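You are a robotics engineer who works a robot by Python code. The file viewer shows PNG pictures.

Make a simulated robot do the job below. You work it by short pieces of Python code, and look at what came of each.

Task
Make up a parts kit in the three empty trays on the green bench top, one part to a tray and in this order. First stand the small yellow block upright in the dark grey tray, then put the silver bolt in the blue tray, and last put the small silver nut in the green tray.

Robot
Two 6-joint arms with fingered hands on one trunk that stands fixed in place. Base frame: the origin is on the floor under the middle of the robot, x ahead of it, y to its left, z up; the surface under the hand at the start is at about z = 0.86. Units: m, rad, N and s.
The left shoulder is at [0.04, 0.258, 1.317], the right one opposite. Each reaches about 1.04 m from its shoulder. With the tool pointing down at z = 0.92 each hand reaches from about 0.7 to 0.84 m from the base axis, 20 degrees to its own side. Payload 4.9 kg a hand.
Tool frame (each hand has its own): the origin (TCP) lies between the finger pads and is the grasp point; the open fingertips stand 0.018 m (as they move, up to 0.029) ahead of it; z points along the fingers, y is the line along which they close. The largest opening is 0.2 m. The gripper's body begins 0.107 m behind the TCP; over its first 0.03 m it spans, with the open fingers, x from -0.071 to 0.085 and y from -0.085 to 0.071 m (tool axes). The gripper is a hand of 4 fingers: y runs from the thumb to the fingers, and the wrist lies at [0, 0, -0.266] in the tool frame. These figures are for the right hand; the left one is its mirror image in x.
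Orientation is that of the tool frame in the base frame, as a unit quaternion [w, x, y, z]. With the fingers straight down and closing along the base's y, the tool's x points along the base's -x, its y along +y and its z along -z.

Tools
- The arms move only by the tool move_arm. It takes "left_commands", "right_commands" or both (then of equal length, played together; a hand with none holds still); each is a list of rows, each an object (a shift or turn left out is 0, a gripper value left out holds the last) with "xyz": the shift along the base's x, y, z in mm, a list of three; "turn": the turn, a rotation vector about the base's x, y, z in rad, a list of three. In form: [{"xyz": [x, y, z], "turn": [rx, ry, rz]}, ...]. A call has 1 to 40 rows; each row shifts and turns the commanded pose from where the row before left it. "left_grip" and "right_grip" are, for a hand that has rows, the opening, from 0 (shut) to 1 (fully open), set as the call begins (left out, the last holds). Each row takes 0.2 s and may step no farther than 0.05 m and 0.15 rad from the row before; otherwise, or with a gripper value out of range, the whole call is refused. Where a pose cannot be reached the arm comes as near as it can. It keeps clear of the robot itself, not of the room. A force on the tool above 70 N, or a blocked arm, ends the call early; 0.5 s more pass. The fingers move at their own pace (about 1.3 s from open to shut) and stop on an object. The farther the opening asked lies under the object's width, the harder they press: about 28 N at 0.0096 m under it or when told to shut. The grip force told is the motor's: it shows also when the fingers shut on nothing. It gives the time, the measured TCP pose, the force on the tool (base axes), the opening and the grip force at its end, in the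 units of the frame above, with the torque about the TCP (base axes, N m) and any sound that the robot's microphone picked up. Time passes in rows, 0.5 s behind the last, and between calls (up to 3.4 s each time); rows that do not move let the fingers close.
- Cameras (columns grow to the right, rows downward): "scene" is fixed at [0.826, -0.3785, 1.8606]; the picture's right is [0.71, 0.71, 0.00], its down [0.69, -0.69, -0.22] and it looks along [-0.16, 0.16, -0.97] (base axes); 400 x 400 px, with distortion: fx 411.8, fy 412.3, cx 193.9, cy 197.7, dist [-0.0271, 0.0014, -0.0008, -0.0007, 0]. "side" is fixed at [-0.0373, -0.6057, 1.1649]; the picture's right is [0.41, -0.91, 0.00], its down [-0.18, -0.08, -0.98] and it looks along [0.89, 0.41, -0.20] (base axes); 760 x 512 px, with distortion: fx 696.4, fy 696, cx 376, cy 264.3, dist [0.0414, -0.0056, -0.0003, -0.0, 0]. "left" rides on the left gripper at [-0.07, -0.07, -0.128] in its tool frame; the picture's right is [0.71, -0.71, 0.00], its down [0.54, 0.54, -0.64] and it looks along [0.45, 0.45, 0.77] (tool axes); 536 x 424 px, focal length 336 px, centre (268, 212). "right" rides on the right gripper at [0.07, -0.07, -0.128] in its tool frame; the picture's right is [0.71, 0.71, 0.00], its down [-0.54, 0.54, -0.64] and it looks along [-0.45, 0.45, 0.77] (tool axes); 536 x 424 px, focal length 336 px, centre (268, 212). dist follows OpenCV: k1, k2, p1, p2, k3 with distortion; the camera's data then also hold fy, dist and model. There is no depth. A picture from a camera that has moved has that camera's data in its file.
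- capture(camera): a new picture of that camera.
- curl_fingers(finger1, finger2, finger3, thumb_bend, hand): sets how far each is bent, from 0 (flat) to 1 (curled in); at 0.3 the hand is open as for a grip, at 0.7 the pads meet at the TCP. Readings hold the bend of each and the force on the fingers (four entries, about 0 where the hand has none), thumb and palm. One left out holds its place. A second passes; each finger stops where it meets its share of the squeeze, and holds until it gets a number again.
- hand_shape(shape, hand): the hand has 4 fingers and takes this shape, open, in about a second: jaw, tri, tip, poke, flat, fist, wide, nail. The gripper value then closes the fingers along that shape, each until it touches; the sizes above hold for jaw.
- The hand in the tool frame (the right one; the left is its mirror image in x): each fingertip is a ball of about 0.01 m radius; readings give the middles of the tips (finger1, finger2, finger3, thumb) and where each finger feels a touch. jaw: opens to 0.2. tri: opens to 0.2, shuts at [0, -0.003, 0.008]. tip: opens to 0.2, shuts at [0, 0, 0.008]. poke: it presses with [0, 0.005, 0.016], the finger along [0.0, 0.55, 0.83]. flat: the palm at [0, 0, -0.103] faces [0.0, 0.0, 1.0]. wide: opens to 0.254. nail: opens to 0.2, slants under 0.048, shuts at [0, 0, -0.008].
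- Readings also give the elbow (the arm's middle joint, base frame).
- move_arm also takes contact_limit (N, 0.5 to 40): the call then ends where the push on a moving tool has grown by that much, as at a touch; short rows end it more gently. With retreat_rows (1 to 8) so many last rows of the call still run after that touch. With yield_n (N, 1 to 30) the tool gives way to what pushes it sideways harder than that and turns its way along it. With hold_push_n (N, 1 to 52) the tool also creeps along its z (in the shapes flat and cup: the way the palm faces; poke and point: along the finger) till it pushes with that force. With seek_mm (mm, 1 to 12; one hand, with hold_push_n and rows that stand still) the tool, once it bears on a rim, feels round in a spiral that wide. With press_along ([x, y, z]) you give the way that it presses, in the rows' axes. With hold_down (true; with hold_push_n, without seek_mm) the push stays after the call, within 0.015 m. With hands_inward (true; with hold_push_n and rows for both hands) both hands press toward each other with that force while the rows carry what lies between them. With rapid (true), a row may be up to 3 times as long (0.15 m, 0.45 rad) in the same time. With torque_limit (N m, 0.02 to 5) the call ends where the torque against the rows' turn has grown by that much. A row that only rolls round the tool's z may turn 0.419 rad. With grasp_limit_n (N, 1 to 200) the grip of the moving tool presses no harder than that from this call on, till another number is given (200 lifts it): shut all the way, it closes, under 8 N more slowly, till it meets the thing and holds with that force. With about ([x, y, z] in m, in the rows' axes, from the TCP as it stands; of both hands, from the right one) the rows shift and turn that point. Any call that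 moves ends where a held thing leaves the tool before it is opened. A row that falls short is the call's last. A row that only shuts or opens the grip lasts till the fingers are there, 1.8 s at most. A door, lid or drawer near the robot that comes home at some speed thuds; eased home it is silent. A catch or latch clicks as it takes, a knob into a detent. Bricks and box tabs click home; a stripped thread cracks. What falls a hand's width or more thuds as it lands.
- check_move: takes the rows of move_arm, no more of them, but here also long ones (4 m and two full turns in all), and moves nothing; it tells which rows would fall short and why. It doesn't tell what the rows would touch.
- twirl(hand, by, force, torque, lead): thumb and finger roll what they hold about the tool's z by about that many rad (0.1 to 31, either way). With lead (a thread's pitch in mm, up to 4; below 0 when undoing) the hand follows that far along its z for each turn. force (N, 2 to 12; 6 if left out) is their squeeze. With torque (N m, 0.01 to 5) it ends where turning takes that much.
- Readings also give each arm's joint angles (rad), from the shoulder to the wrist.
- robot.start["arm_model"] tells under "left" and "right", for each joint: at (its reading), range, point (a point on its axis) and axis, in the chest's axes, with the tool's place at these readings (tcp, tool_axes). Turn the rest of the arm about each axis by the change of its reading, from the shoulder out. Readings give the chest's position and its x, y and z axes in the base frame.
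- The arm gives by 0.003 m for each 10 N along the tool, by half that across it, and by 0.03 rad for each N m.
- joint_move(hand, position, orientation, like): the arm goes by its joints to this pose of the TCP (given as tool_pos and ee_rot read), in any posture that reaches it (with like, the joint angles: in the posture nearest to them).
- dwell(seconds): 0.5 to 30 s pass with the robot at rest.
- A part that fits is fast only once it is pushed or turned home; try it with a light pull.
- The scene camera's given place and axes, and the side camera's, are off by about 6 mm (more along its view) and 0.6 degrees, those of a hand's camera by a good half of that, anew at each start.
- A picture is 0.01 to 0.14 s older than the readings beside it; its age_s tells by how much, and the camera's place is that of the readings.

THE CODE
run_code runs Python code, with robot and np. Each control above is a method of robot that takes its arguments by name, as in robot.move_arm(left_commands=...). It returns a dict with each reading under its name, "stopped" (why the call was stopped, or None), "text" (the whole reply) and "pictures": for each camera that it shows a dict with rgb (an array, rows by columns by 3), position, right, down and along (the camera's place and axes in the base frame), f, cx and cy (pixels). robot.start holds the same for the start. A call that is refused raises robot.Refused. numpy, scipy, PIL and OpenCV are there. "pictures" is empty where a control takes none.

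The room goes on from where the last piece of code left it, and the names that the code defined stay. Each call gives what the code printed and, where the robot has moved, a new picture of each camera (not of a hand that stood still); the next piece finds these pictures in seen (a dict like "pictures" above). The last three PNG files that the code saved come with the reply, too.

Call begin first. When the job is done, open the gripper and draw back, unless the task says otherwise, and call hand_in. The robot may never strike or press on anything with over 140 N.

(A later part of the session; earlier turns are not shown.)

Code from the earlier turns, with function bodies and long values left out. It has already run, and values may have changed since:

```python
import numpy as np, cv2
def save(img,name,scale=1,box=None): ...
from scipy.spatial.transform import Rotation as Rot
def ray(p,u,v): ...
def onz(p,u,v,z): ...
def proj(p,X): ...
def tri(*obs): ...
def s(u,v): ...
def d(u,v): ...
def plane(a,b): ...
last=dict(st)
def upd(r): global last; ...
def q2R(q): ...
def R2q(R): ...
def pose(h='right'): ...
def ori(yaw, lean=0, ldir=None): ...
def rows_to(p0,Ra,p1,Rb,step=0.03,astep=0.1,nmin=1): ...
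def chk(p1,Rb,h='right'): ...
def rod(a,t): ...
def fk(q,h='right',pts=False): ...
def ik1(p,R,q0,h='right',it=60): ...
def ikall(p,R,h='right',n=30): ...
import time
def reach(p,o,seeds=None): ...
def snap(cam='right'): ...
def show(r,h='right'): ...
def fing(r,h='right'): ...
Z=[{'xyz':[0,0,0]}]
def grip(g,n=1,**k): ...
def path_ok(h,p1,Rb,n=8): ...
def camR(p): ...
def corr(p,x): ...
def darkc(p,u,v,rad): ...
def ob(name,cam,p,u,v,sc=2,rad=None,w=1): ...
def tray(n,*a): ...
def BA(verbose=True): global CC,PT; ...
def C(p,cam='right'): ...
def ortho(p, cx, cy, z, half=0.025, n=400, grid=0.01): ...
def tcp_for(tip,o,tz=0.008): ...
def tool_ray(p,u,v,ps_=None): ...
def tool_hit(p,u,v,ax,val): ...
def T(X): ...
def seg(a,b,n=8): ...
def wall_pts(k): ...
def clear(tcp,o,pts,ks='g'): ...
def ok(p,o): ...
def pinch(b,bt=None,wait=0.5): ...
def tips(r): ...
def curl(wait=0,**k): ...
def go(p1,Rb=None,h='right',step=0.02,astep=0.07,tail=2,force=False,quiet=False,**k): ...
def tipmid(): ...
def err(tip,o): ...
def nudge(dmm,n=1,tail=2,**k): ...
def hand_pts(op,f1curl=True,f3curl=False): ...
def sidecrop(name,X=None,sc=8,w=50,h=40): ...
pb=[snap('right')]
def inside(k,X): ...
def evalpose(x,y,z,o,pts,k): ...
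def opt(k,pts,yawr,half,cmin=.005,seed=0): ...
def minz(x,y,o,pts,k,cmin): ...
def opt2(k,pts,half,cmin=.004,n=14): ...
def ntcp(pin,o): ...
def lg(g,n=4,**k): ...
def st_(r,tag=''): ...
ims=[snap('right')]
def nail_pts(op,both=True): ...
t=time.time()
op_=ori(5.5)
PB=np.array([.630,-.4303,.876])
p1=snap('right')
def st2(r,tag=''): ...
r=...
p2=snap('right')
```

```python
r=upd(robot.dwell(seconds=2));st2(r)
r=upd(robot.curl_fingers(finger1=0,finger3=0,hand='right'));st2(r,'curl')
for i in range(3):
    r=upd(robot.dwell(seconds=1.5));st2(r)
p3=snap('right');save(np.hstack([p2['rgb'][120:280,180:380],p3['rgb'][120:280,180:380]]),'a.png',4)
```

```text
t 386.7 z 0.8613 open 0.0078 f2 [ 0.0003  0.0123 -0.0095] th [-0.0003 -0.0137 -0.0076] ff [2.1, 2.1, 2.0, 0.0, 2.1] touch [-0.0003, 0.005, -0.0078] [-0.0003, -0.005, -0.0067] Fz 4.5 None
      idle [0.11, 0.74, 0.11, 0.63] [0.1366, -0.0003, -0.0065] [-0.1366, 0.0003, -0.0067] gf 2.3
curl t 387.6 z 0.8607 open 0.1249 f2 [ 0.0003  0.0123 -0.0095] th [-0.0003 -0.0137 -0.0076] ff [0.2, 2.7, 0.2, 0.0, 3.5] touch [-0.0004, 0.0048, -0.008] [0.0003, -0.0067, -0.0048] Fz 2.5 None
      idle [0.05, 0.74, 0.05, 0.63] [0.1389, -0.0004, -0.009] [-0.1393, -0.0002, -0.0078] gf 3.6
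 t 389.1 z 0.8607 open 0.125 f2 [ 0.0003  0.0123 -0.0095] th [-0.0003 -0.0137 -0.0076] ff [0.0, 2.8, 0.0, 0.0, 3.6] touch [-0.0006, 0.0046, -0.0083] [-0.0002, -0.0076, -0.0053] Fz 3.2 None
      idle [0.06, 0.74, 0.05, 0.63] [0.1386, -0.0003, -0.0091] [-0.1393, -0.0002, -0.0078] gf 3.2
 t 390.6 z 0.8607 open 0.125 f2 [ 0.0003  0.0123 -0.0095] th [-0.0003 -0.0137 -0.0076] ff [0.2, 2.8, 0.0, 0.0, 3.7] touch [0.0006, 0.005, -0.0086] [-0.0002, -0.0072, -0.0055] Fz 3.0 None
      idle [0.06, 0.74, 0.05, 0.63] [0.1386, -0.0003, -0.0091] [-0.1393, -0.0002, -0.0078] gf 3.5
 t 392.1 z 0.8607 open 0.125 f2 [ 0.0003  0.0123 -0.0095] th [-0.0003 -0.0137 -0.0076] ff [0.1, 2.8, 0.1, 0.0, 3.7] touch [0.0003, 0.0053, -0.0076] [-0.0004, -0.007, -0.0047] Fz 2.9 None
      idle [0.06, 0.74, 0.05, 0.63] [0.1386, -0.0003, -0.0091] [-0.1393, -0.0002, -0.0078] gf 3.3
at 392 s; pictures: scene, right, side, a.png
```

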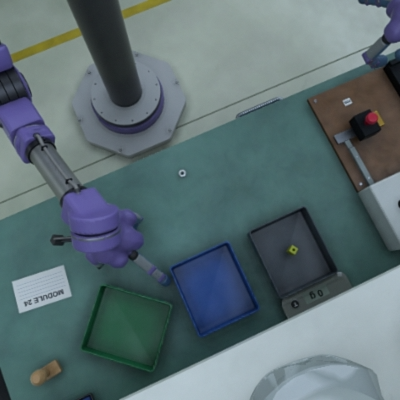

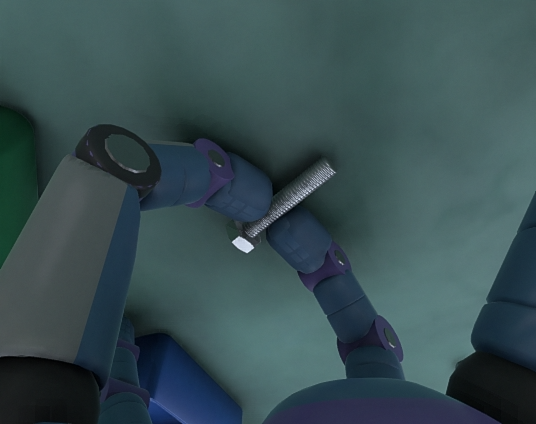

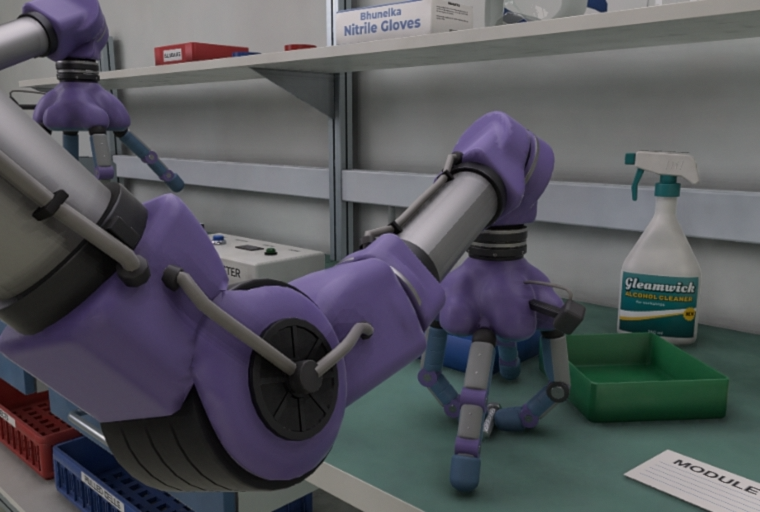

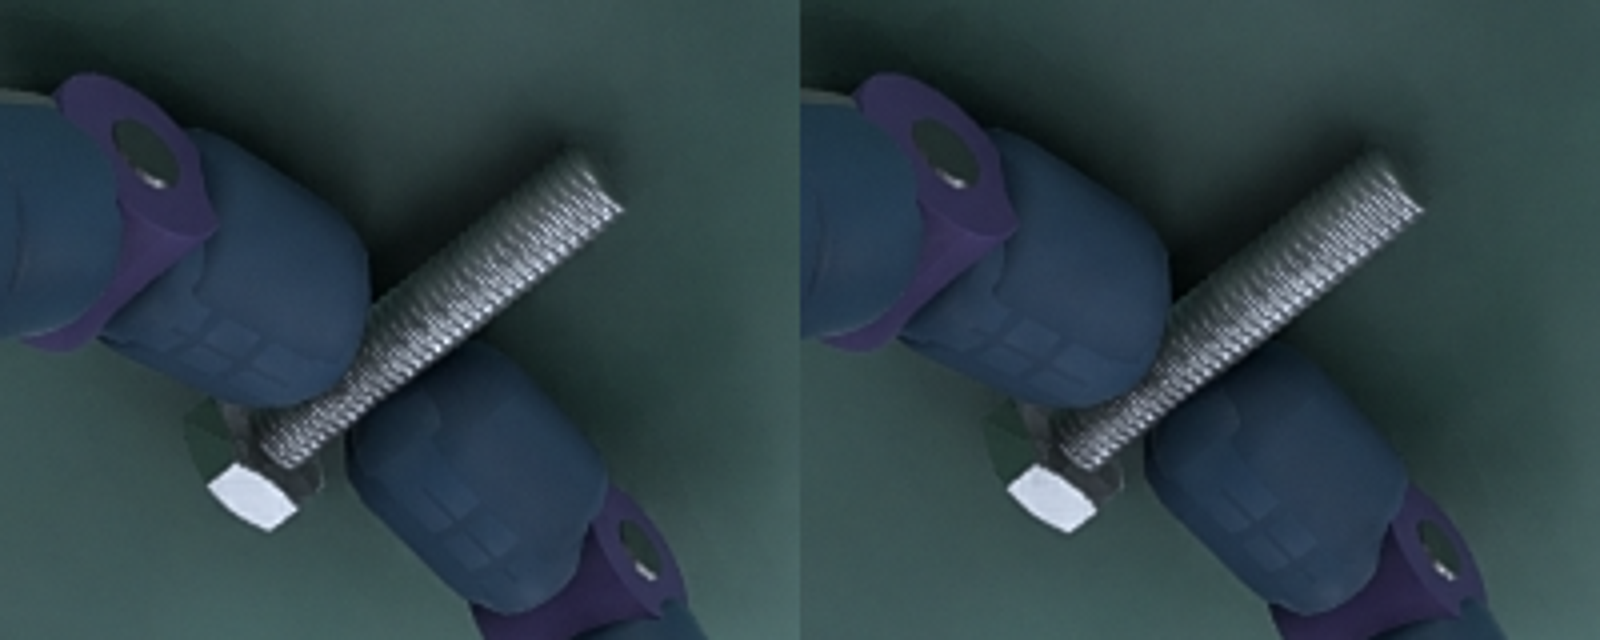

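```python
r=nudge([0,0,3.5],tail=1);st2(r,'up')
ims=[snap('right')];t0=r['time_s']
for i in range(10):
    r=upd(robot.dwell(seconds=2));st_(r)
    tc=r.get('right_touch')
    if i in(2,5):ims.append(snap('right'))
    if not tc or tc[1] is None or r['right_force'][2]>1.5:break
ims.append(snap('right'))
save(np.hstack([p['rgb'][130:270,200:350] for p in ims]),'a.png',2.6)
```

```text
stopped None t 392.7 pos [0.6305, -0.429, 0.863] rot [0.001, -0.051, 0.999, 0.0] F [-0.6, 0.2, -0.4] open 0.1249 gf 1.2 q [0.531, 0.356, 0.0, 1.353, 1.25, -2.426, -0.824]
up t 392.7 z 0.863 open 0.1249 f2 [-0.0003  0.0124 -0.01  ] th [-0.0003 -0.0137 -0.0076] ff [0.0, 1.7, 0.0, 0.0, 1.7] touch [-0.0008, 0.0042, -0.0064] [0.0004, -0.0057, -0.006] Fz -0.4 None
      idle [0.07, 0.74, 0.06, 0.63] [0.1386, -0.0003, -0.0091] [-0.1393, -0.0002, -0.0078] gf 1.2
 t 394.7 z 0.8633 open 0.1235 f2 [-0.0003  0.0124 -0.01  ] th [-0.0003 -0.0137 -0.0076] ff [0.0, 1.6, 0.0, 0.1, 1.8] touch [0.0006, 0.0042, -0.0074] [-0.0008, -0.0052, -0.0064] Fz -0.3 None
 t 396.7 z 0.8633 open 0.1235 f2 [-0.0003  0.0124 -0.01  ] th [-0.0003 -0.0137 -0.0076] ff [0.1, 1.7, 0.0, 0.1, 1.7] touch [-0.0003, 0.004, -0.0066] [-0.0004, -0.0054, -0.0063] Fz 0.2 None
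 t 398.7 z 0.8633 open 0.1235 f2 [-0.0003  0.0124 -0.01  ] th [-0.0003 -0.0137 -0.0076] ff [0.0, 1.7, 0.1, 0.1, 1.7] touch [-0.0002, 0.0038, -0.0069] [-0.0004, -0.0051, -0.0055] Fz -0.8 None
 t 400.7 z 0.8633 open 0.1235 f2 [-0.0003  0.0124 -0.01  ] th [-0.0003 -0.0137 -0.0076] ff [0.0, 1.6, 0.1, 0.0, 1.7] touch [0.0007, 0.0043, -0.0075] [0.0003, -0.0045, -0.0068] Fz -0.8 None
 t 402.7 z 0.8634 open 0.1235 f2 [-0.0003  0.0124 -0.01  ] th [-0.0003 -0.0137 -0.0076] ff [0.0, 1.5, 0.0, 0.0, 1.4] touch [-0.0001, 0.0039, -0.0064] [-0.0001, -0.0052, -0.0052] Fz -0.4 None
 t 404.7 z 0.8634 open 0.1235 f2 [-0.0003  0.0124 -0.01  ] th [-0.0003 -0.0137 -0.0076] ff [0.1, 1.4, 0.0, 0.0, 1.4] touch [0.0007, 0.0034, -0.0058] [0.0006, -0.0043, -0.0046] Fz 0.3 None
 t 406.7 z 0.8634 open 0.1235 f2 [-0.0003  0.0124 -0.01  ] th [-0.0003 -0.0137 -0.0076] ff [0.0, 1.4, 0.1, 0.1, 1.4] touch [-0.0005, 0.0043, -0.0055] [-0.0002, -0.0054, -0.0046] Fz -0.6 None
 t 408.7 z 0.8634 open 0.1235 f2 [-0.0003  0.0124 -0.01  ] th [-0.0003 -0.0137 -0.0076] ff [0.1, 1.4, 0.0, 0.1, 1.5] touch [0.001, 0.0038, -0.0063] [0.0007, -0.0049, -0.0041] Fz -0.7 None
 t 410.7 z 0.8634 open 0.1235 f2 [-0.0003  0.0124 -0.01  ] th [-0.0003 -0.0137 -0.0076] ff [0.0, 1.4, 0.0, 0.1, 1.4] touch [-0.0002, 0.0039, -0.0062] [-0.0005, -0.0052, -0.0051] Fz -0.7 None
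 t 412.7 z 0.8634 open 0.1235 f2 [-0.0003  0.0124 -0.01  ] th [-0.0003 -0.0137 -0.0076] ff [0.0, 1.3, 0.0, 0.1, 1.3] touch [0.0005, 0.0034, -0.0059] [0.0002, -0.0045, -0.0052] Fz -0.1 None
at 413 s; pictures: scene, side, a.png
```

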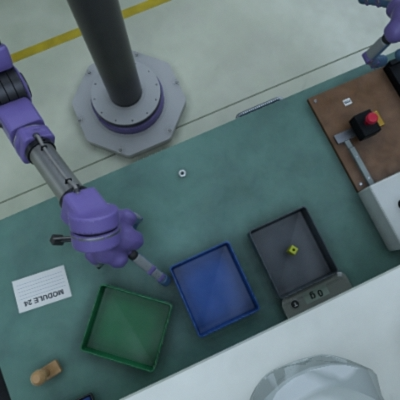

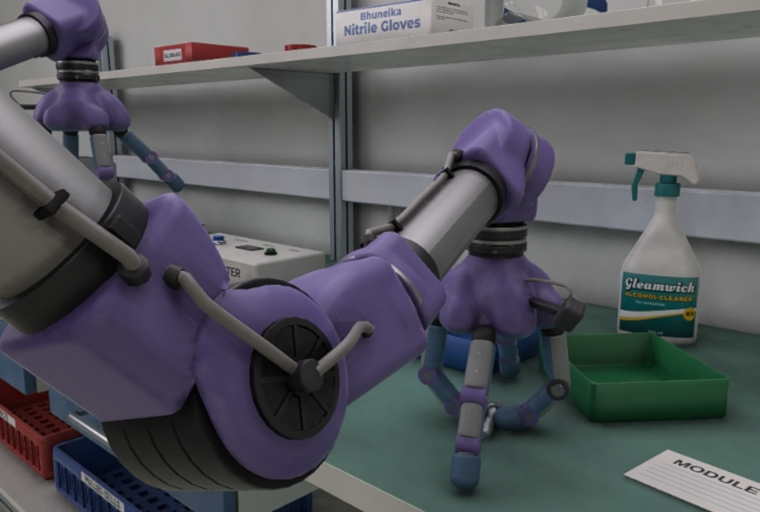

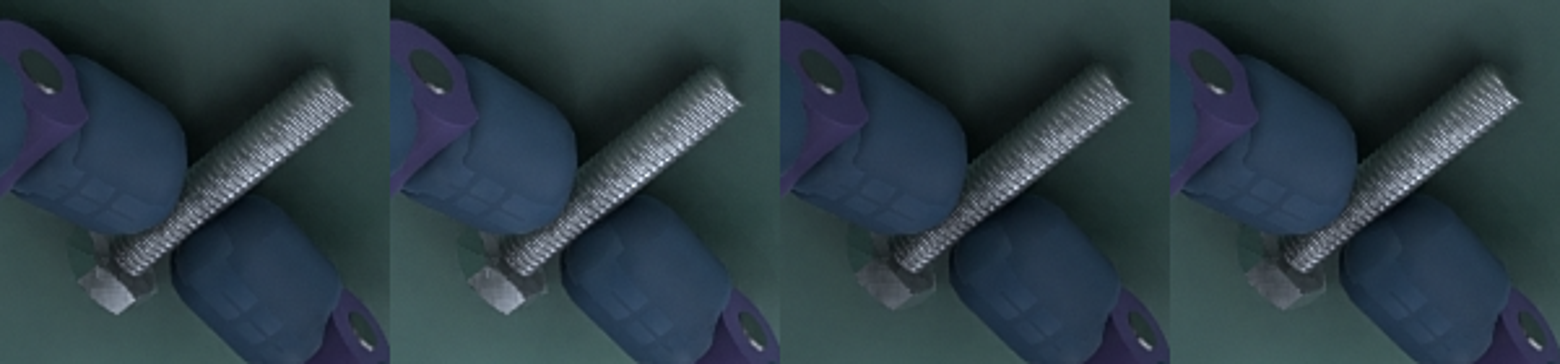

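```python
r=nudge([0,0,-1.5],tail=2)
r=grip(.10,3);fing(r)
r=nudge([0,0,36],n=5);r=grip(.2,2)
pb.append(snap('right'))
save(ortho(C(pb[-1]),.63,-.43,.8665,.04,800),'a.png')
def nail_pts2(op):
    t=op/2+.0095;m=.064+(t-.007)*.75;pts=[]
    for sg in(1,-1):
        for dx in(-.002,.002):
            pts+=seg([dx,sg*t,-.008],[dx,sg*(t+.026),-.018],5)+seg([dx,sg*(t+.026),-.018],[dx,sg*m,-.048])+seg([dx,sg*m,-.048],[dx,sg*.055,-.108])
            pts+=seg([sg*.055,dx,-.108],[sg*.145,dx,-.012],16)+seg([sg*.055,dx,-.108],[sg*.138,dx,-.0075],16)
    return np.array(pts)
t=time.time()
opt2('b',nail_pts2(.016),.035,cmin=.005,n=20);print(time.time()-t)
```

```text
stopped None t 413.4 pos [0.6308, -0.429, 0.8628] rot [0.001, -0.051, 0.999, 0.0] F [-1.3, 0.1, 1.4] open 0.1235 gf 2.4 q [0.531, 0.356, 0.0, 1.351, 1.248, -2.424, -0.826]
nail open 0.0198 bend [0.0, 0.72, 0.0, 0.61] tips [[0.1459, -0.0007, -0.013], [0.0002, 0.0197, -0.0074], [-0.1456, 0.0001, -0.0132], [-0.0003, -0.02, -0.0084]] ff [0.0, 0.0, 0.1, 0.0, 0.0, 0.0] gf 0.0
stopped None t 416.4 pos [0.6304, -0.4301, 0.8979] rot [0.002, -0.051, 0.999, -0.001] F [0.2, -0.5, 0.4] open 0.0198 gf 0.1 q [0.56, 0.368, 0.0, 1.395, 1.377, -2.573, -0.7]
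b 0.8882 xy [ 0.87   -0.3281] yaw -49.7 lean 22.4 az 24.0
b 0.8912 xy [ 0.8586 -0.3276] yaw -46.8 lean 17.3 az 17.4
b 0.8933 xy [ 0.8476 -0.328 ] yaw -42.3 lean 13.4 az 8.5
b 0.8934 xy [ 0.85   -0.3279] yaw -44.6 lean 13.9 az 7.5
b 0.8937 xy [ 0.8466 -0.3278] yaw -41.2 lean 13.2 az 9.5
27.418644905090332
at 417 s; pictures: scene, right, side, a.png
```

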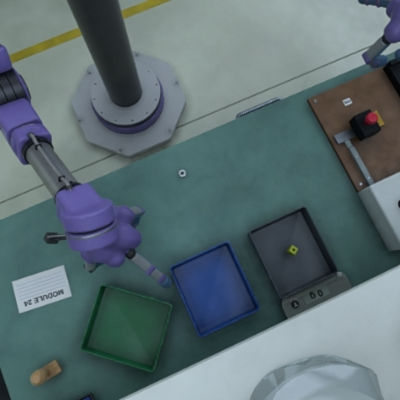

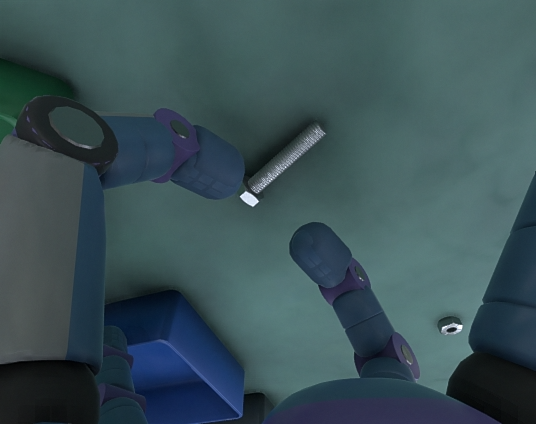

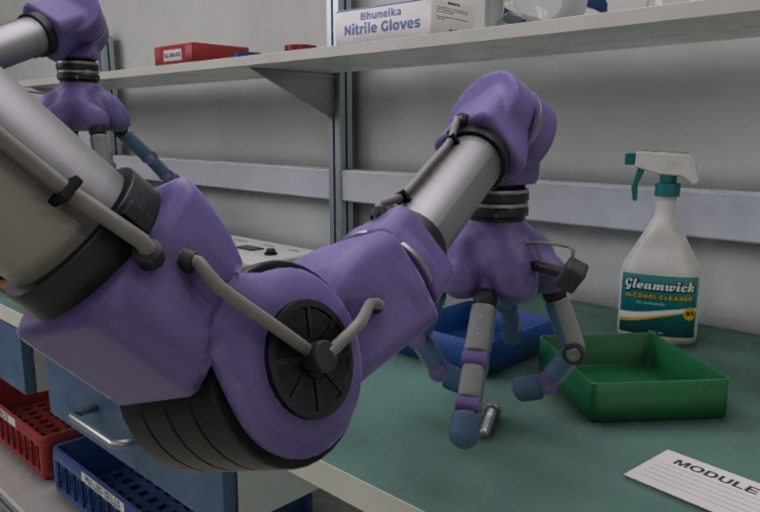

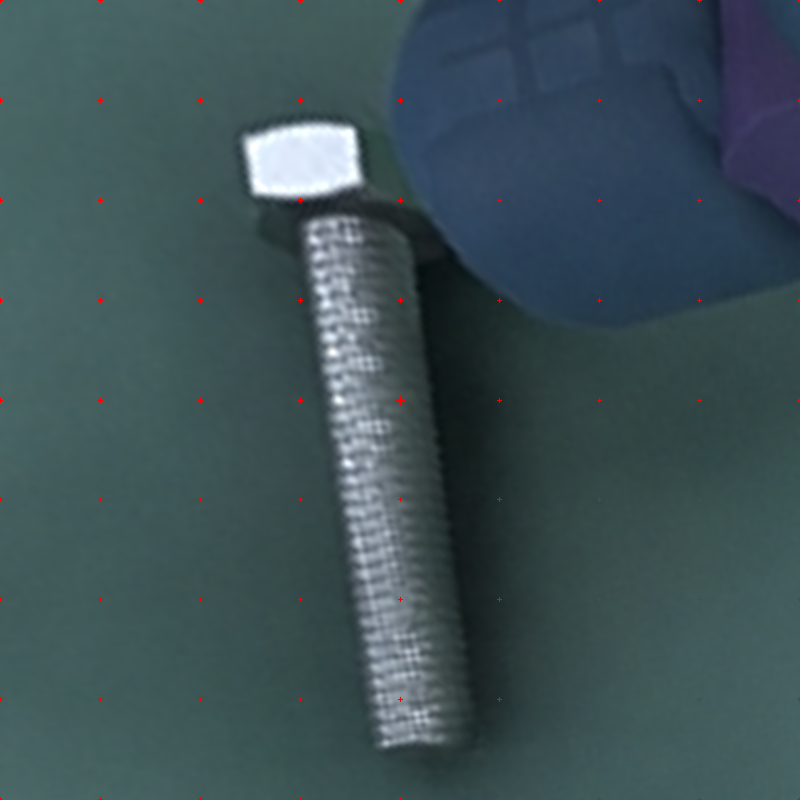

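```python
from scipy.spatial.transform import Slerp
def build(wps):
    # wps: list of (pinch, rot, nrows); returns list of (tcp,rot)
    out=[(ntcp(wps[0][0],wps[0][1]),wps[0][1])]
    for (a,Ra,_),(b,Rb,n) in zip(wps[:-1],wps[1:]):
        sl=Slerp([0,1],Rot.concatenate([Ra,Rb]))
        for t in np.linspace(0,1,n+1)[1:]:
            R=sl(t);out.append((ntcp(np.array(a)+(np.array(b)-a)*t,R),R))
    return out
def torows(path):
    return [{'xyz':((b[0]-a[0])*1000).tolist(),'turn':(b[1]*a[1].inv()).as_rotvec().tolist()} for a,b in zip(path[:-1],path[1:])]
def audit(path,pts,q0):
    q=np.array(q0)
    for i,(a,b) in enumerate(zip(path[:-1],path[1:])):
        sl=Slerp([0,1],Rot.concatenate([a[1],b[1]]));cs=[]
        for t in np.linspace(0,1,6)[1:]:
            R=sl(t);pin=a[0]+(b[0]-a[0])*t+R.apply([0,0,-.008]);cs.append(evalpose(*pin,R,pts,'b')[:2])
        q,e=ik1(b[0],b[1],q);cs=np.min(cs,0)
        print(i,pin.round(3),'wall %.3f floor %.3f'%tuple(cs),'step %.3f %.3f'%(np.linalg.norm(b[0]-a[0]),(b[1]*a[1].inv()).magnitude()),'ik %.4f'%e,q.round(2))
ZP=.8695
PB=np.array([.629,-.4285,ZP]);opk=ori(7)
RB=np.array([.870,-.3281,.890]);orb=ori(-49.7,22.4,24)
wps=[(PB,opk,0),(PB+[0,0,.008],opk,1),(PB+[0,0,.022],opk,1),(np.array([.645,-.42,.925]),ori(5,3,10),2),(np.array([.70,-.39,.945]),ori(-8,9,15),2),
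     (RB+[-.01,-.002,.052],orb,6),(RB+[0,0,.03],orb,1),(RB+[0,0,.01],orb,1),(RB,orb,1)]
pathB=build(wps);ptsB=np.vstack([nail_pts2(.016),seg([-.02,0,-.006],[.035,0,-.006])])
audit(pathB,ptsB,last['right_joint angles'])
def plotpose(pin,o,pts,name):
    im=np.full((900,900,3),255,np.uint8)
    f=lambda X:(int(450-(X[1]-pin[1])*2200),int(450-(X[0]-pin[0])*2200))
    for k in 'gbn':cv2.polylines(im,[np.array([f(PT[k+str(i)]) for i in(1,2,3,4)])],True,(0,0,0),6)
    X=ntcp(pin,o)+o.apply(pts)
    for x in X[np.argsort(-X[:,2])]:
        cv2.circle(im,f(x),25,(255,0,0) if x[2]<.907+.008 else (180,180,255),1)
    save(im,name)
plotpose(RB,orb,ptsB,'b.png')
```

```text
0 [ 0.629 -0.428  0.878] wall 0.003 floor -0.001 step 0.008 0.000 ik 0.0000 [ 0.53  0.36  0.    1.37  1.28 -2.46 -0.81]
1 [ 0.629 -0.428  0.892] wall 0.003 floor 0.008 step 0.014 0.000 ik 0.0000 [ 0.54  0.36  0.    1.38  1.33 -2.52 -0.76]
2 [ 0.637 -0.424  0.908] wall 0.001 floor 0.022 step 0.019 0.031 ik 0.0000 [ 0.56  0.36  0.    1.4   1.35 -2.54 -0.72]
3 [ 0.645 -0.42   0.925] wall 0.003 floor 0.036 step 0.019 0.031 ik 0.0000 [ 0.58  0.36  0.    1.42  1.37 -2.56 -0.69]
4 [ 0.672 -0.405  0.935] wall 0.016 floor 0.047 step 0.033 0.125 ik 0.0000 [ 0.63  0.32  0.    1.37  1.28 -2.46 -0.64]
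5 [ 0.7   -0.39   0.945] wall 0.031 floor 0.051 step 0.033 0.125 ik 0.0000 [ 0.68  0.29  0.    1.33  1.19 -2.37 -0.6 ]
6 [ 0.727 -0.38   0.944] wall 0.028 floor 0.052 step 0.029 0.128 ik 0.0000 [ 0.73  0.26  0.    1.24  1.12 -2.26 -0.56]
7 [ 0.753 -0.37   0.944] wall 0.023 floor 0.051 step 0.029 0.128 ik 0.0000 [ 0.78  0.24  0.    1.14  1.05 -2.15 -0.52]
8 [ 0.78  -0.36   0.944] wall 0.019 floor 0.051 step 0.029 0.128 ik 0.0000 [ 0.84  0.22  0.    1.04  0.98 -2.04 -0.48]
9 [ 0.807 -0.35   0.943] wall 0.016 floor 0.051 step 0.029 0.128 ik 0.0000 [ 0.9   0.2   0.    0.93  0.91 -1.91 -0.43]
10 [ 0.833 -0.34   0.942] wall 0.016 floor 0.052 step 0.029 0.128 ik 0.0000 [ 0.97  0.18  0.    0.8   0.85 -1.78 -0.39]
11 [ 0.86  -0.33   0.942] wall 0.025 floor 0.054 step 0.029 0.128 ik 0.0001 [ 1.04  0.16  0.    0.65  0.77 -1.64 -0.35]
12 [ 0.87  -0.328  0.92 ] wall 0.019 floor 0.034 step 0.024 0.000 ik 0.0000 [ 1.11  0.15  0.    0.47  0.71 -1.5  -0.43]
13 [ 0.87  -0.328  0.9  ] wall 0.008 floor 0.014 step 0.020 0.000 ik 0.0000 [ 1.13  0.15  0.    0.38  0.68 -1.41 -0.48]
14 [ 0.87  -0.328  0.89 ] wall 0.006 floor 0.004 step 0.010 0.000 ik 0.0000 [ 1.16  0.14  0.    0.32  0.66 -1.36 -0.52]
at 417 s; pictures: b.png
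```

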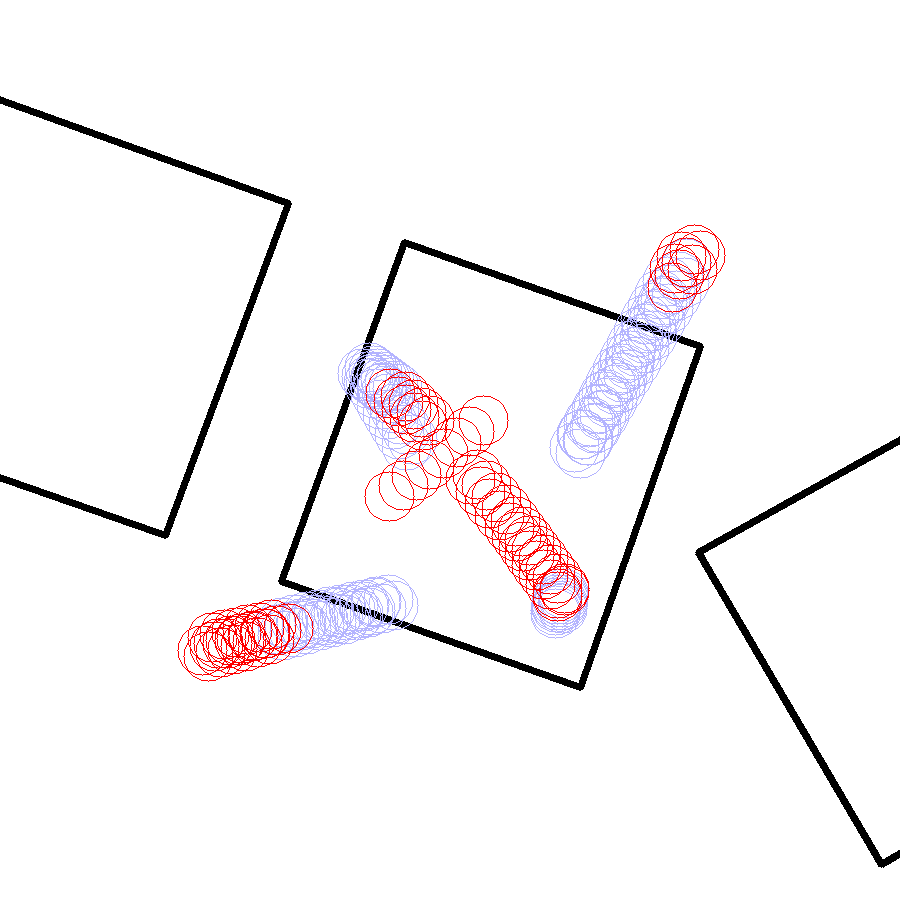

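```python
opk=ori(5.5)
wps=[(PB,opk,0),(PB+[0,0,.008],opk,1),(PB+[0,0,.022],ori(4.5),1),(np.array([.641,-.426,.925]),ori(2,3,10),2),(np.array([.70,-.39,.945]),ori(-10,9,15),2),
     (RB+[-.01,-.002,.052],orb,6),(RB+[0,0,.03],orb,1),(RB+[0,0,.01],orb,1),(RB,orb,1)]
pathB=build(wps)
audit(pathB[:7],ptsB,last['right_joint angles'])
r=grip(.08,2)
r=go(pathB[4][0],pathB[4][1],step=.008)
t0=last['time_s']
rows=torows(pathB[4:14]);print(robot.check_move(right_commands=rows+torows(pathB[13:]))['text'])
r=upd(robot.move_arm(right_commands=rows));show(r);print('took',r['time_s']-t0,len(rows),'target',pathB[13][0],np.degrees((pose()[1]*orb.inv()).as_rotvec()))
r=go(pathB[-1][0],orb,step=.003,contact_limit=1.5);fing(r);print(r.get('right_touch'),pathB[-1][0])
sidecrop('b.png',X=RB,sc=4,w=130,h=80)
save(snap('scene')['rgb'],'a.png',5,(130,190,310,370))
```

```text
0 [ 0.629 -0.428  0.878] wall 0.007 floor -0.001 step 0.008 0.000 ik 0.0000 [ 0.53  0.36  0.    1.37  1.28 -2.46 -0.79]
1 [ 0.629 -0.428  0.892] wall 0.008 floor 0.008 step 0.014 0.017 ik 0.0000 [ 0.54  0.36  0.    1.38  1.33 -2.52 -0.72]
2 [ 0.635 -0.427  0.908] wall 0.009 floor 0.022 step 0.018 0.034 ik 0.0000 [ 0.56  0.37  0.    1.41  1.36 -2.54 -0.68]
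3 [ 0.641 -0.426  0.925] wall 0.012 floor 0.036 step 0.018 0.034 ik 0.0000 [ 0.57  0.38  0.    1.42  1.39 -2.56 -0.63]
4 [ 0.67  -0.408  0.935] wall 0.022 floor 0.048 step 0.036 0.117 ik 0.0000 [ 0.62  0.33  0.    1.38  1.29 -2.47 -0.6 ]
5 [ 0.7   -0.39   0.945] wall 0.032 floor 0.051 step 0.036 0.117 ik 0.0000 [ 0.68  0.29  0.    1.33  1.19 -2.37 -0.56]
stopped None t 420.3 pos [0.6421, -0.4258, 0.9168] rot [0.025, -0.018, 1.0, 0.004] F [-0.2, -0.5, 0.1] open 0.016 gf 0.1 q [0.578, 0.375, 0.0, 1.415, 1.391, -2.559, -0.632]
every row is in reach
right fingertips at the last pose, as now bent (base frame): [[0.778, -0.216, 0.879], [0.883, -0.317, 0.897], [0.96, -0.441, 0.911], [0.858, -0.339, 0.884]]
stopped None t 422.7 pos [0.8738, -0.3248, 0.914] rot [0.128, 0.413, 0.89, 0.146] F [1.5, 0.2, -0.8] open 0.016 gf 0.1 q [1.117, 0.147, 0.0, 0.468, 0.707, -1.492, -0.435]
took 2.3999999999999773 9 target [ 0.8728 -0.3269  0.9126] [-0.0217  0.0038 -0.0905]
stopped None t 425.5 pos [0.8727, -0.3294, 0.8823] rot [0.129, 0.411, 0.89, 0.146] F [-0.4, 0.2, -0.1] open 0.016 gf 0.0 q [1.145, 0.147, 0.0, 0.335, 0.667, -1.363, -0.515]
nail open 0.016 bend [0.0, 0.72, 0.0, 0.62] tips [[0.1459, -0.0007, -0.013], [-0.0005, 0.0182, -0.0073], [-0.1463, 0.0003, -0.0132], [-0.0002, -0.019, -0.0083]] ff [0.1, 0.0, 0.0, 0.0, 0.1, 0.1] gf 0.0
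None [ 0.8728 -0.3269  0.8826]
at 426 s; pictures: scene, right, side, b.png, a.png
```

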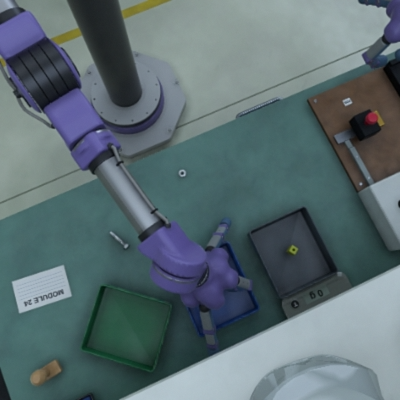

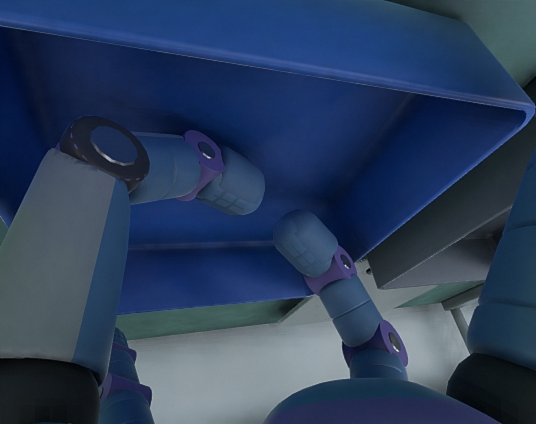

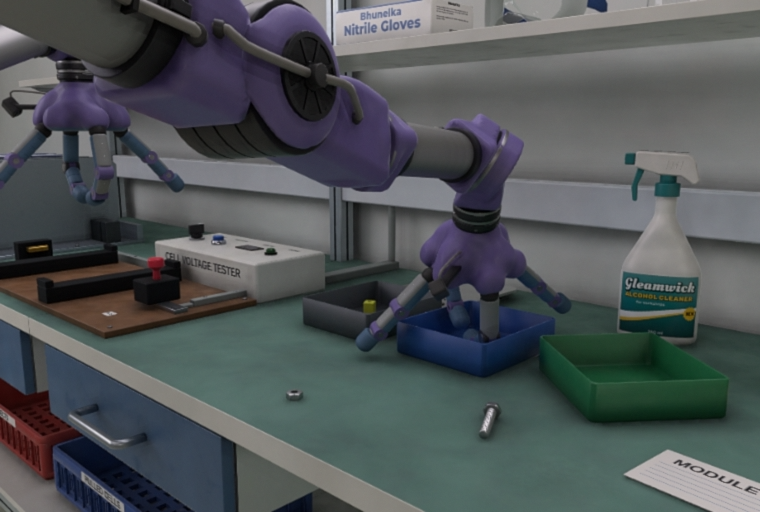

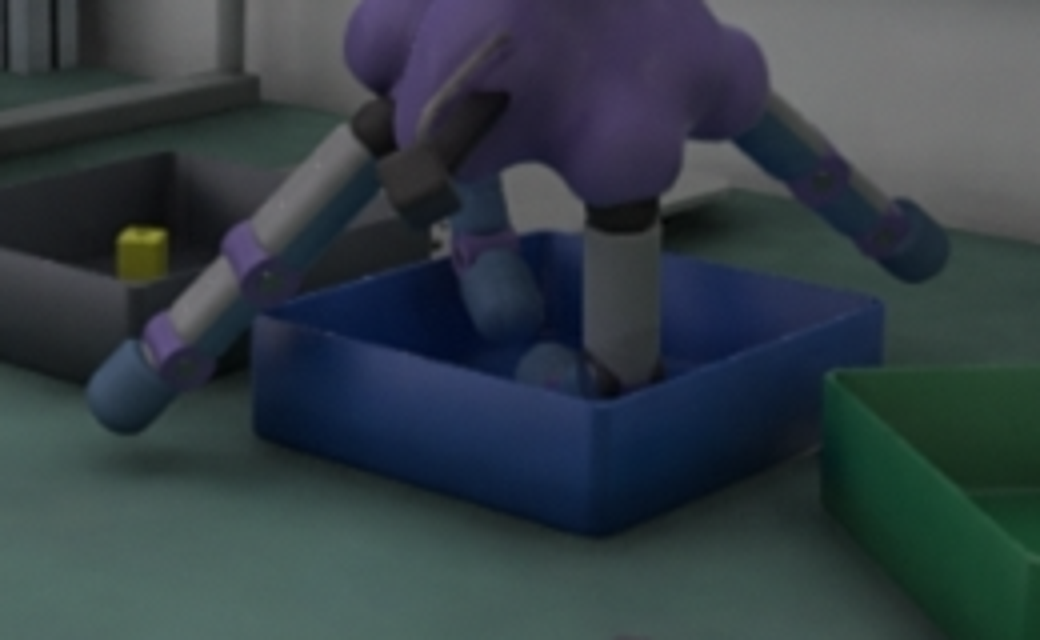

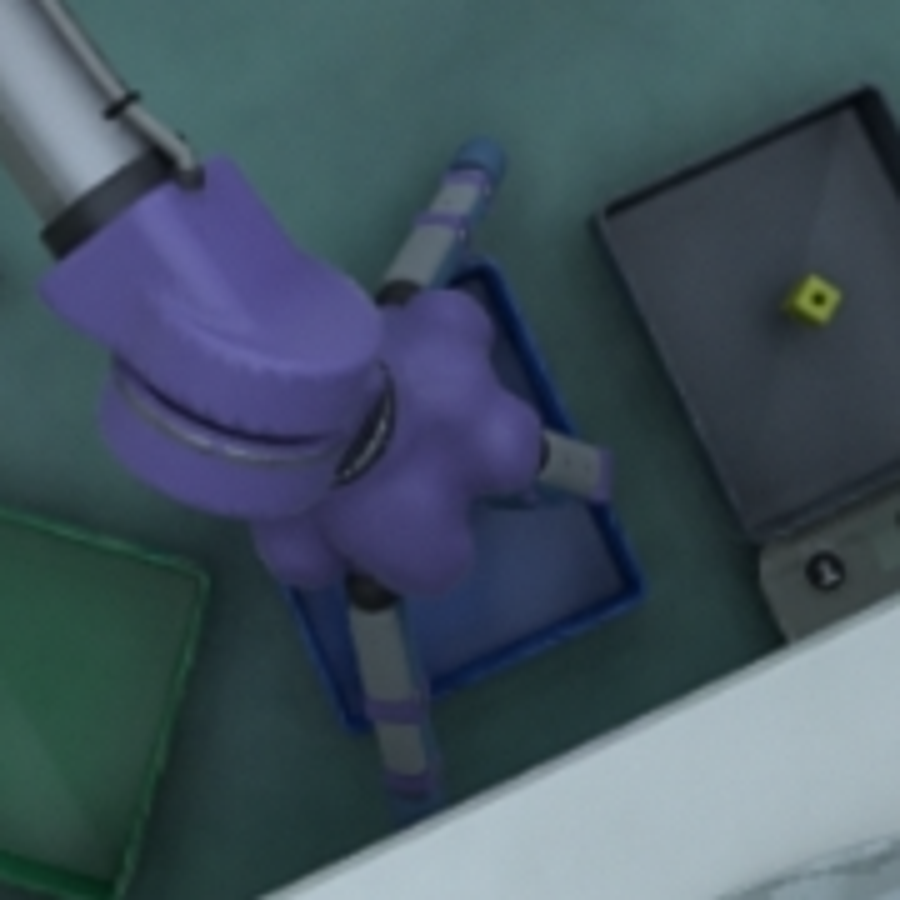

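```python
def follow(path,tail=1,**k):
    pth=[pose()]+list(path)
    rows=torows(pth)+Z*tail
    t=robot.check_move(right_commands=rows)['text']
    assert 'every row is in reach' in t,t
    return upd(robot.move_arm(right_commands=rows,**k))
r=follow(pathB[14:1:-1]);show(r)
r=grip(.09,2)
r=go(ntcp([PB[0],PB[1],.877],opk),opk,step=.004,contact_limit=2.5)
p1=snap('right');pp,RR=pose()
save(ortho(C(p1),pp[0],pp[1],.8672,.04,800),'a.png')
save(snap('scene')['rgb'],'b.png',6,(80,190,230,340))
```

```text
stopped None t 428.5 pos [0.6292, -0.4292, 0.8825] rot [-0.002, -0.04, 0.999, -0.001] F [-0.4, -0.3, 0.6] open 0.016 gf 0.1 q [0.546, 0.361, 0.0, 1.379, 1.326, -2.52, -0.721]
stopped None t 430.6 pos [0.6289, -0.4273, 0.8702] rot [0.0, -0.046, 0.999, 0.001] F [0.2, 0.6, 0.1] open 0.0178 gf 0.1 q [0.529, 0.358, 0.0, 1.368, 1.281, -2.461, -0.782]
at 431 s; pictures: scene, right, side, a.png, b.png
```

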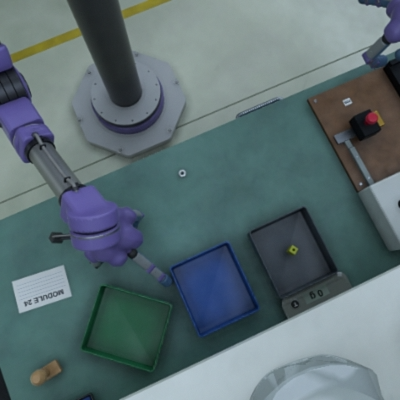

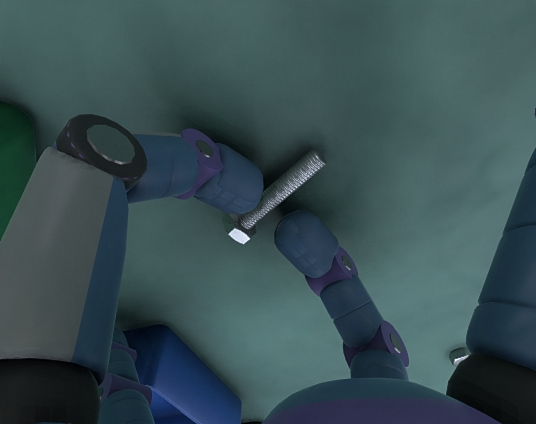

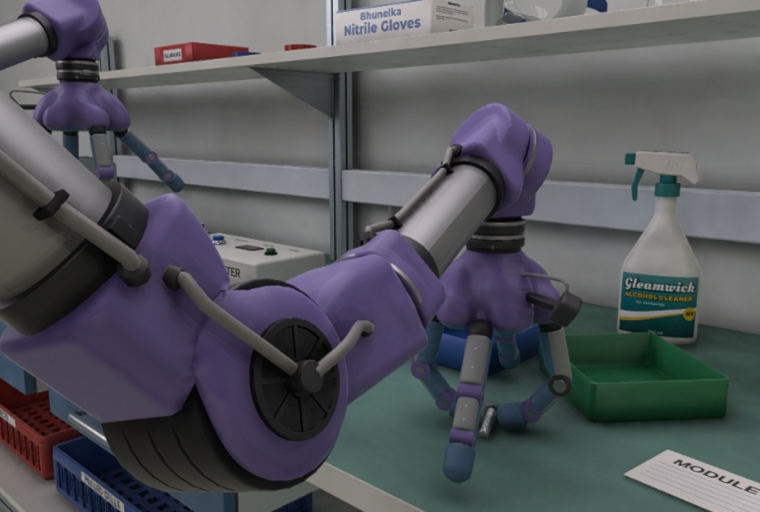

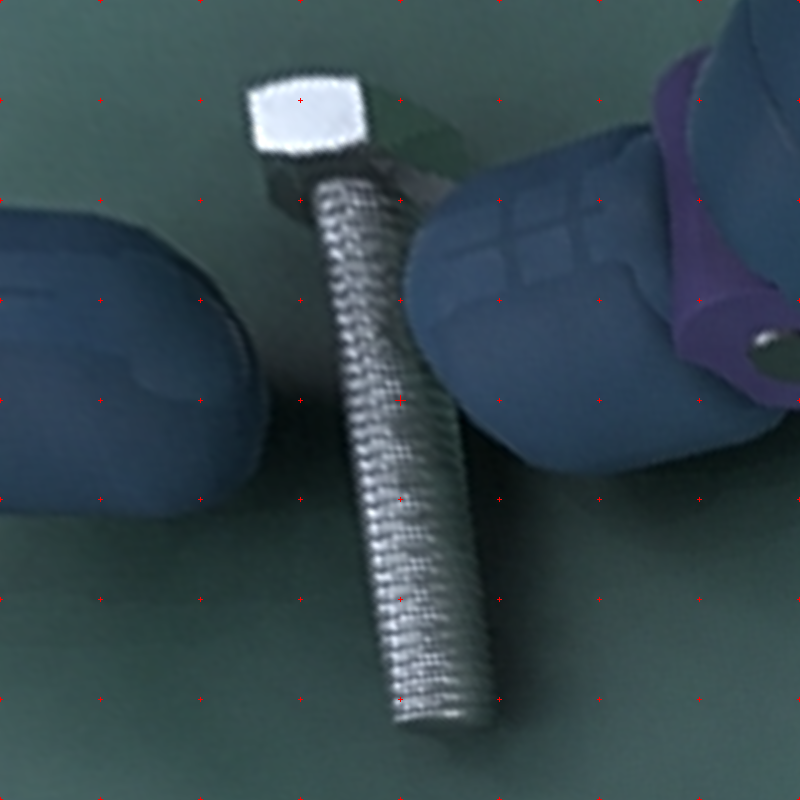

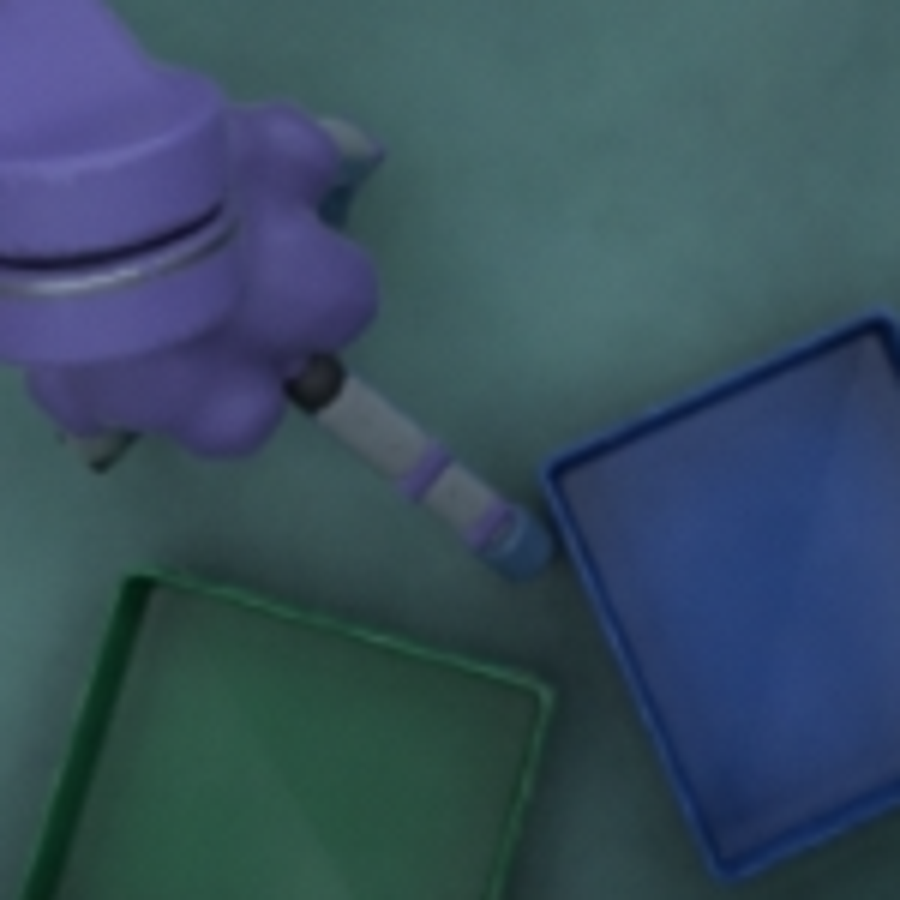

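```python
r=upd(robot.move_arm(right_commands=Z*14,hold_push_n=4));st2(r,'press')
r=upd(robot.move_arm(right_commands=Z*6,right_grip=0.0,grasp_limit_n=5,hold_push_n=4));st2(r,'shut')
r=upd(robot.curl_fingers(finger1=0,finger3=0,hand='right'));st2(r,'spread')
r=upd(robot.dwell(seconds=0.5));st2(r)
ims=[snap('right')]
ff=r['right_finger forces'];tp=np.array(r['right_fingertips'])
good=ff[1]>2.0 and ff[4]>2.0 and tp[0,0]>.136 and tp[2,0]<-.136 and tp[1,1]-tp[3,1]>.022
print('good',good)
if good:
    rows=torows([pose()]+pathB[1:])
    r=upd(robot.move_arm(right_commands=rows));st2(r,'carried');show(r)
    ims.append(r['pictures'].get('right') or snap('right'))
    if not r['stopped']:
        r=upd(robot.move_arm(right_commands=Z*3,right_grip=.085));st2(r,'released');print(r['text'][-300:])
        ims.append(snap('right'))
save(np.hstack([p['rgb'][110:290,170:370] for p in ims]),'a.png',2.6)
```

```text
press t 433.5 z 0.8625 open 0.0171 f2 [-0.0002  0.018  -0.0085] th [-0.0004 -0.0189 -0.0081] ff [0.1, 1.4, 0.1, 0.0, 1.9] touch [0.0007, 0.0181, 0.0022] [-0.0004, -0.0195, 0.002] Fz 2.7 None
      idle [0.0, 0.72, 0.0, 0.61] [0.1459, -0.0007, -0.013] [-0.1463, 0.0003, -0.0132] gf 0.0
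shut t 435.2 z 0.863 open 0.0056 f2 [ 0.0001  0.0122 -0.008 ] th [ 0.0001 -0.0134 -0.0079] ff [5.6, 4.2, 4.3, 0.0, 4.2] touch [-0.0003, 0.0043, -0.0069] [0.0001, -0.0048, -0.007] Fz 9.1 None
      idle [0.11, 0.74, 0.11, 0.63] [0.1343, 0.0004, -0.0033] [-0.1351, -0.0001, -0.0038] gf 4.5
spread t 436.1 z 0.8617 open 0.1232 f2 [ 0.0001  0.0122 -0.008 ] th [ 0.0001 -0.0134 -0.0079] ff [3.0, 4.7, 1.9, 0.1, 4.5] touch [-0.0004, 0.0046, -0.007] [0.0001, -0.0051, -0.0059] Fz 5.8 None
      idle [0.1, 0.74, 0.06, 0.63] [0.138, 0.0002, -0.0065] [-0.1385, -0.0001, -0.0071] gf 7.1
 t 436.6 z 0.8615 open 0.1244 f2 [ 0.0001  0.0122 -0.008 ] th [ 0.0001 -0.0134 -0.0079] ff [1.1, 5.7, 1.1, 0.0, 5.5] touch [0.0005, 0.0058, -0.005] [0.0003, -0.0068, -0.0057] Fz 5.0 None
      idle [0.05, 0.74, 0.01, 0.63] [0.1386, -0.0003, -0.0065] [-0.1385, -0.0001, -0.0071] gf 6.9
good True
carried t 440.1 z 0.8811 open 0.1249 f2 [-0.0003  0.0128 -0.0077] th [-0.0004 -0.0119 -0.0082] ff [0.0, 3.5, 0.0, 0.0, 3.5] touch [-0.0005, 0.0051, -0.0071] [-0.0002, -0.0053, -0.0057] Fz 0.0 None
      idle [0.0, 0.74, 0.07, 0.64] [0.1386, -0.0003, -0.0065] [-0.1382, -0.0001, -0.0068] gf 3.8
stopped None t 440.1 pos [0.8737, -0.3265, 0.8811] rot [0.128, 0.41, 0.891, 0.146] F [0.6, 0.3, 0.0] open 0.1249 gf 3.8 q [1.22, 0.143, 0.0, 0.192, 0.641, -1.285, -0.565]
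released t 441.8 z 0.8808 open 0.0178 f2 [-0.0003  0.0178 -0.0078] th [ 0.0001 -0.0176 -0.0087] ff [0.1, 0.0, 0.1, 0.1, 0.0] touch None None Fz -0.3 None
      idle [0.0, 0.72, 0.0, 0.61] [0.1426, -0.0002, -0.0105] [-0.142, -0.0003, -0.0091] gf 0.1
, -0.0176, -0.0087]]
right_joint angles: [1.223, 0.143, 0.0, 0.183, 0.637, -1.279, -0.567]
right_elbow: [0.3984, -0.3118, 1.2193]
right joints allow a turn about the tool's z of: [3.491, -2.443]
chest position: [0.0008, -0.0003, 1.3184]
chest axes: [[1.0, 0.0, 0.0], [0.0, 1.0, 0.0], [0.0, 0.0, 1.0]]
at 442 s; pictures: scene, right, side, a.png
```

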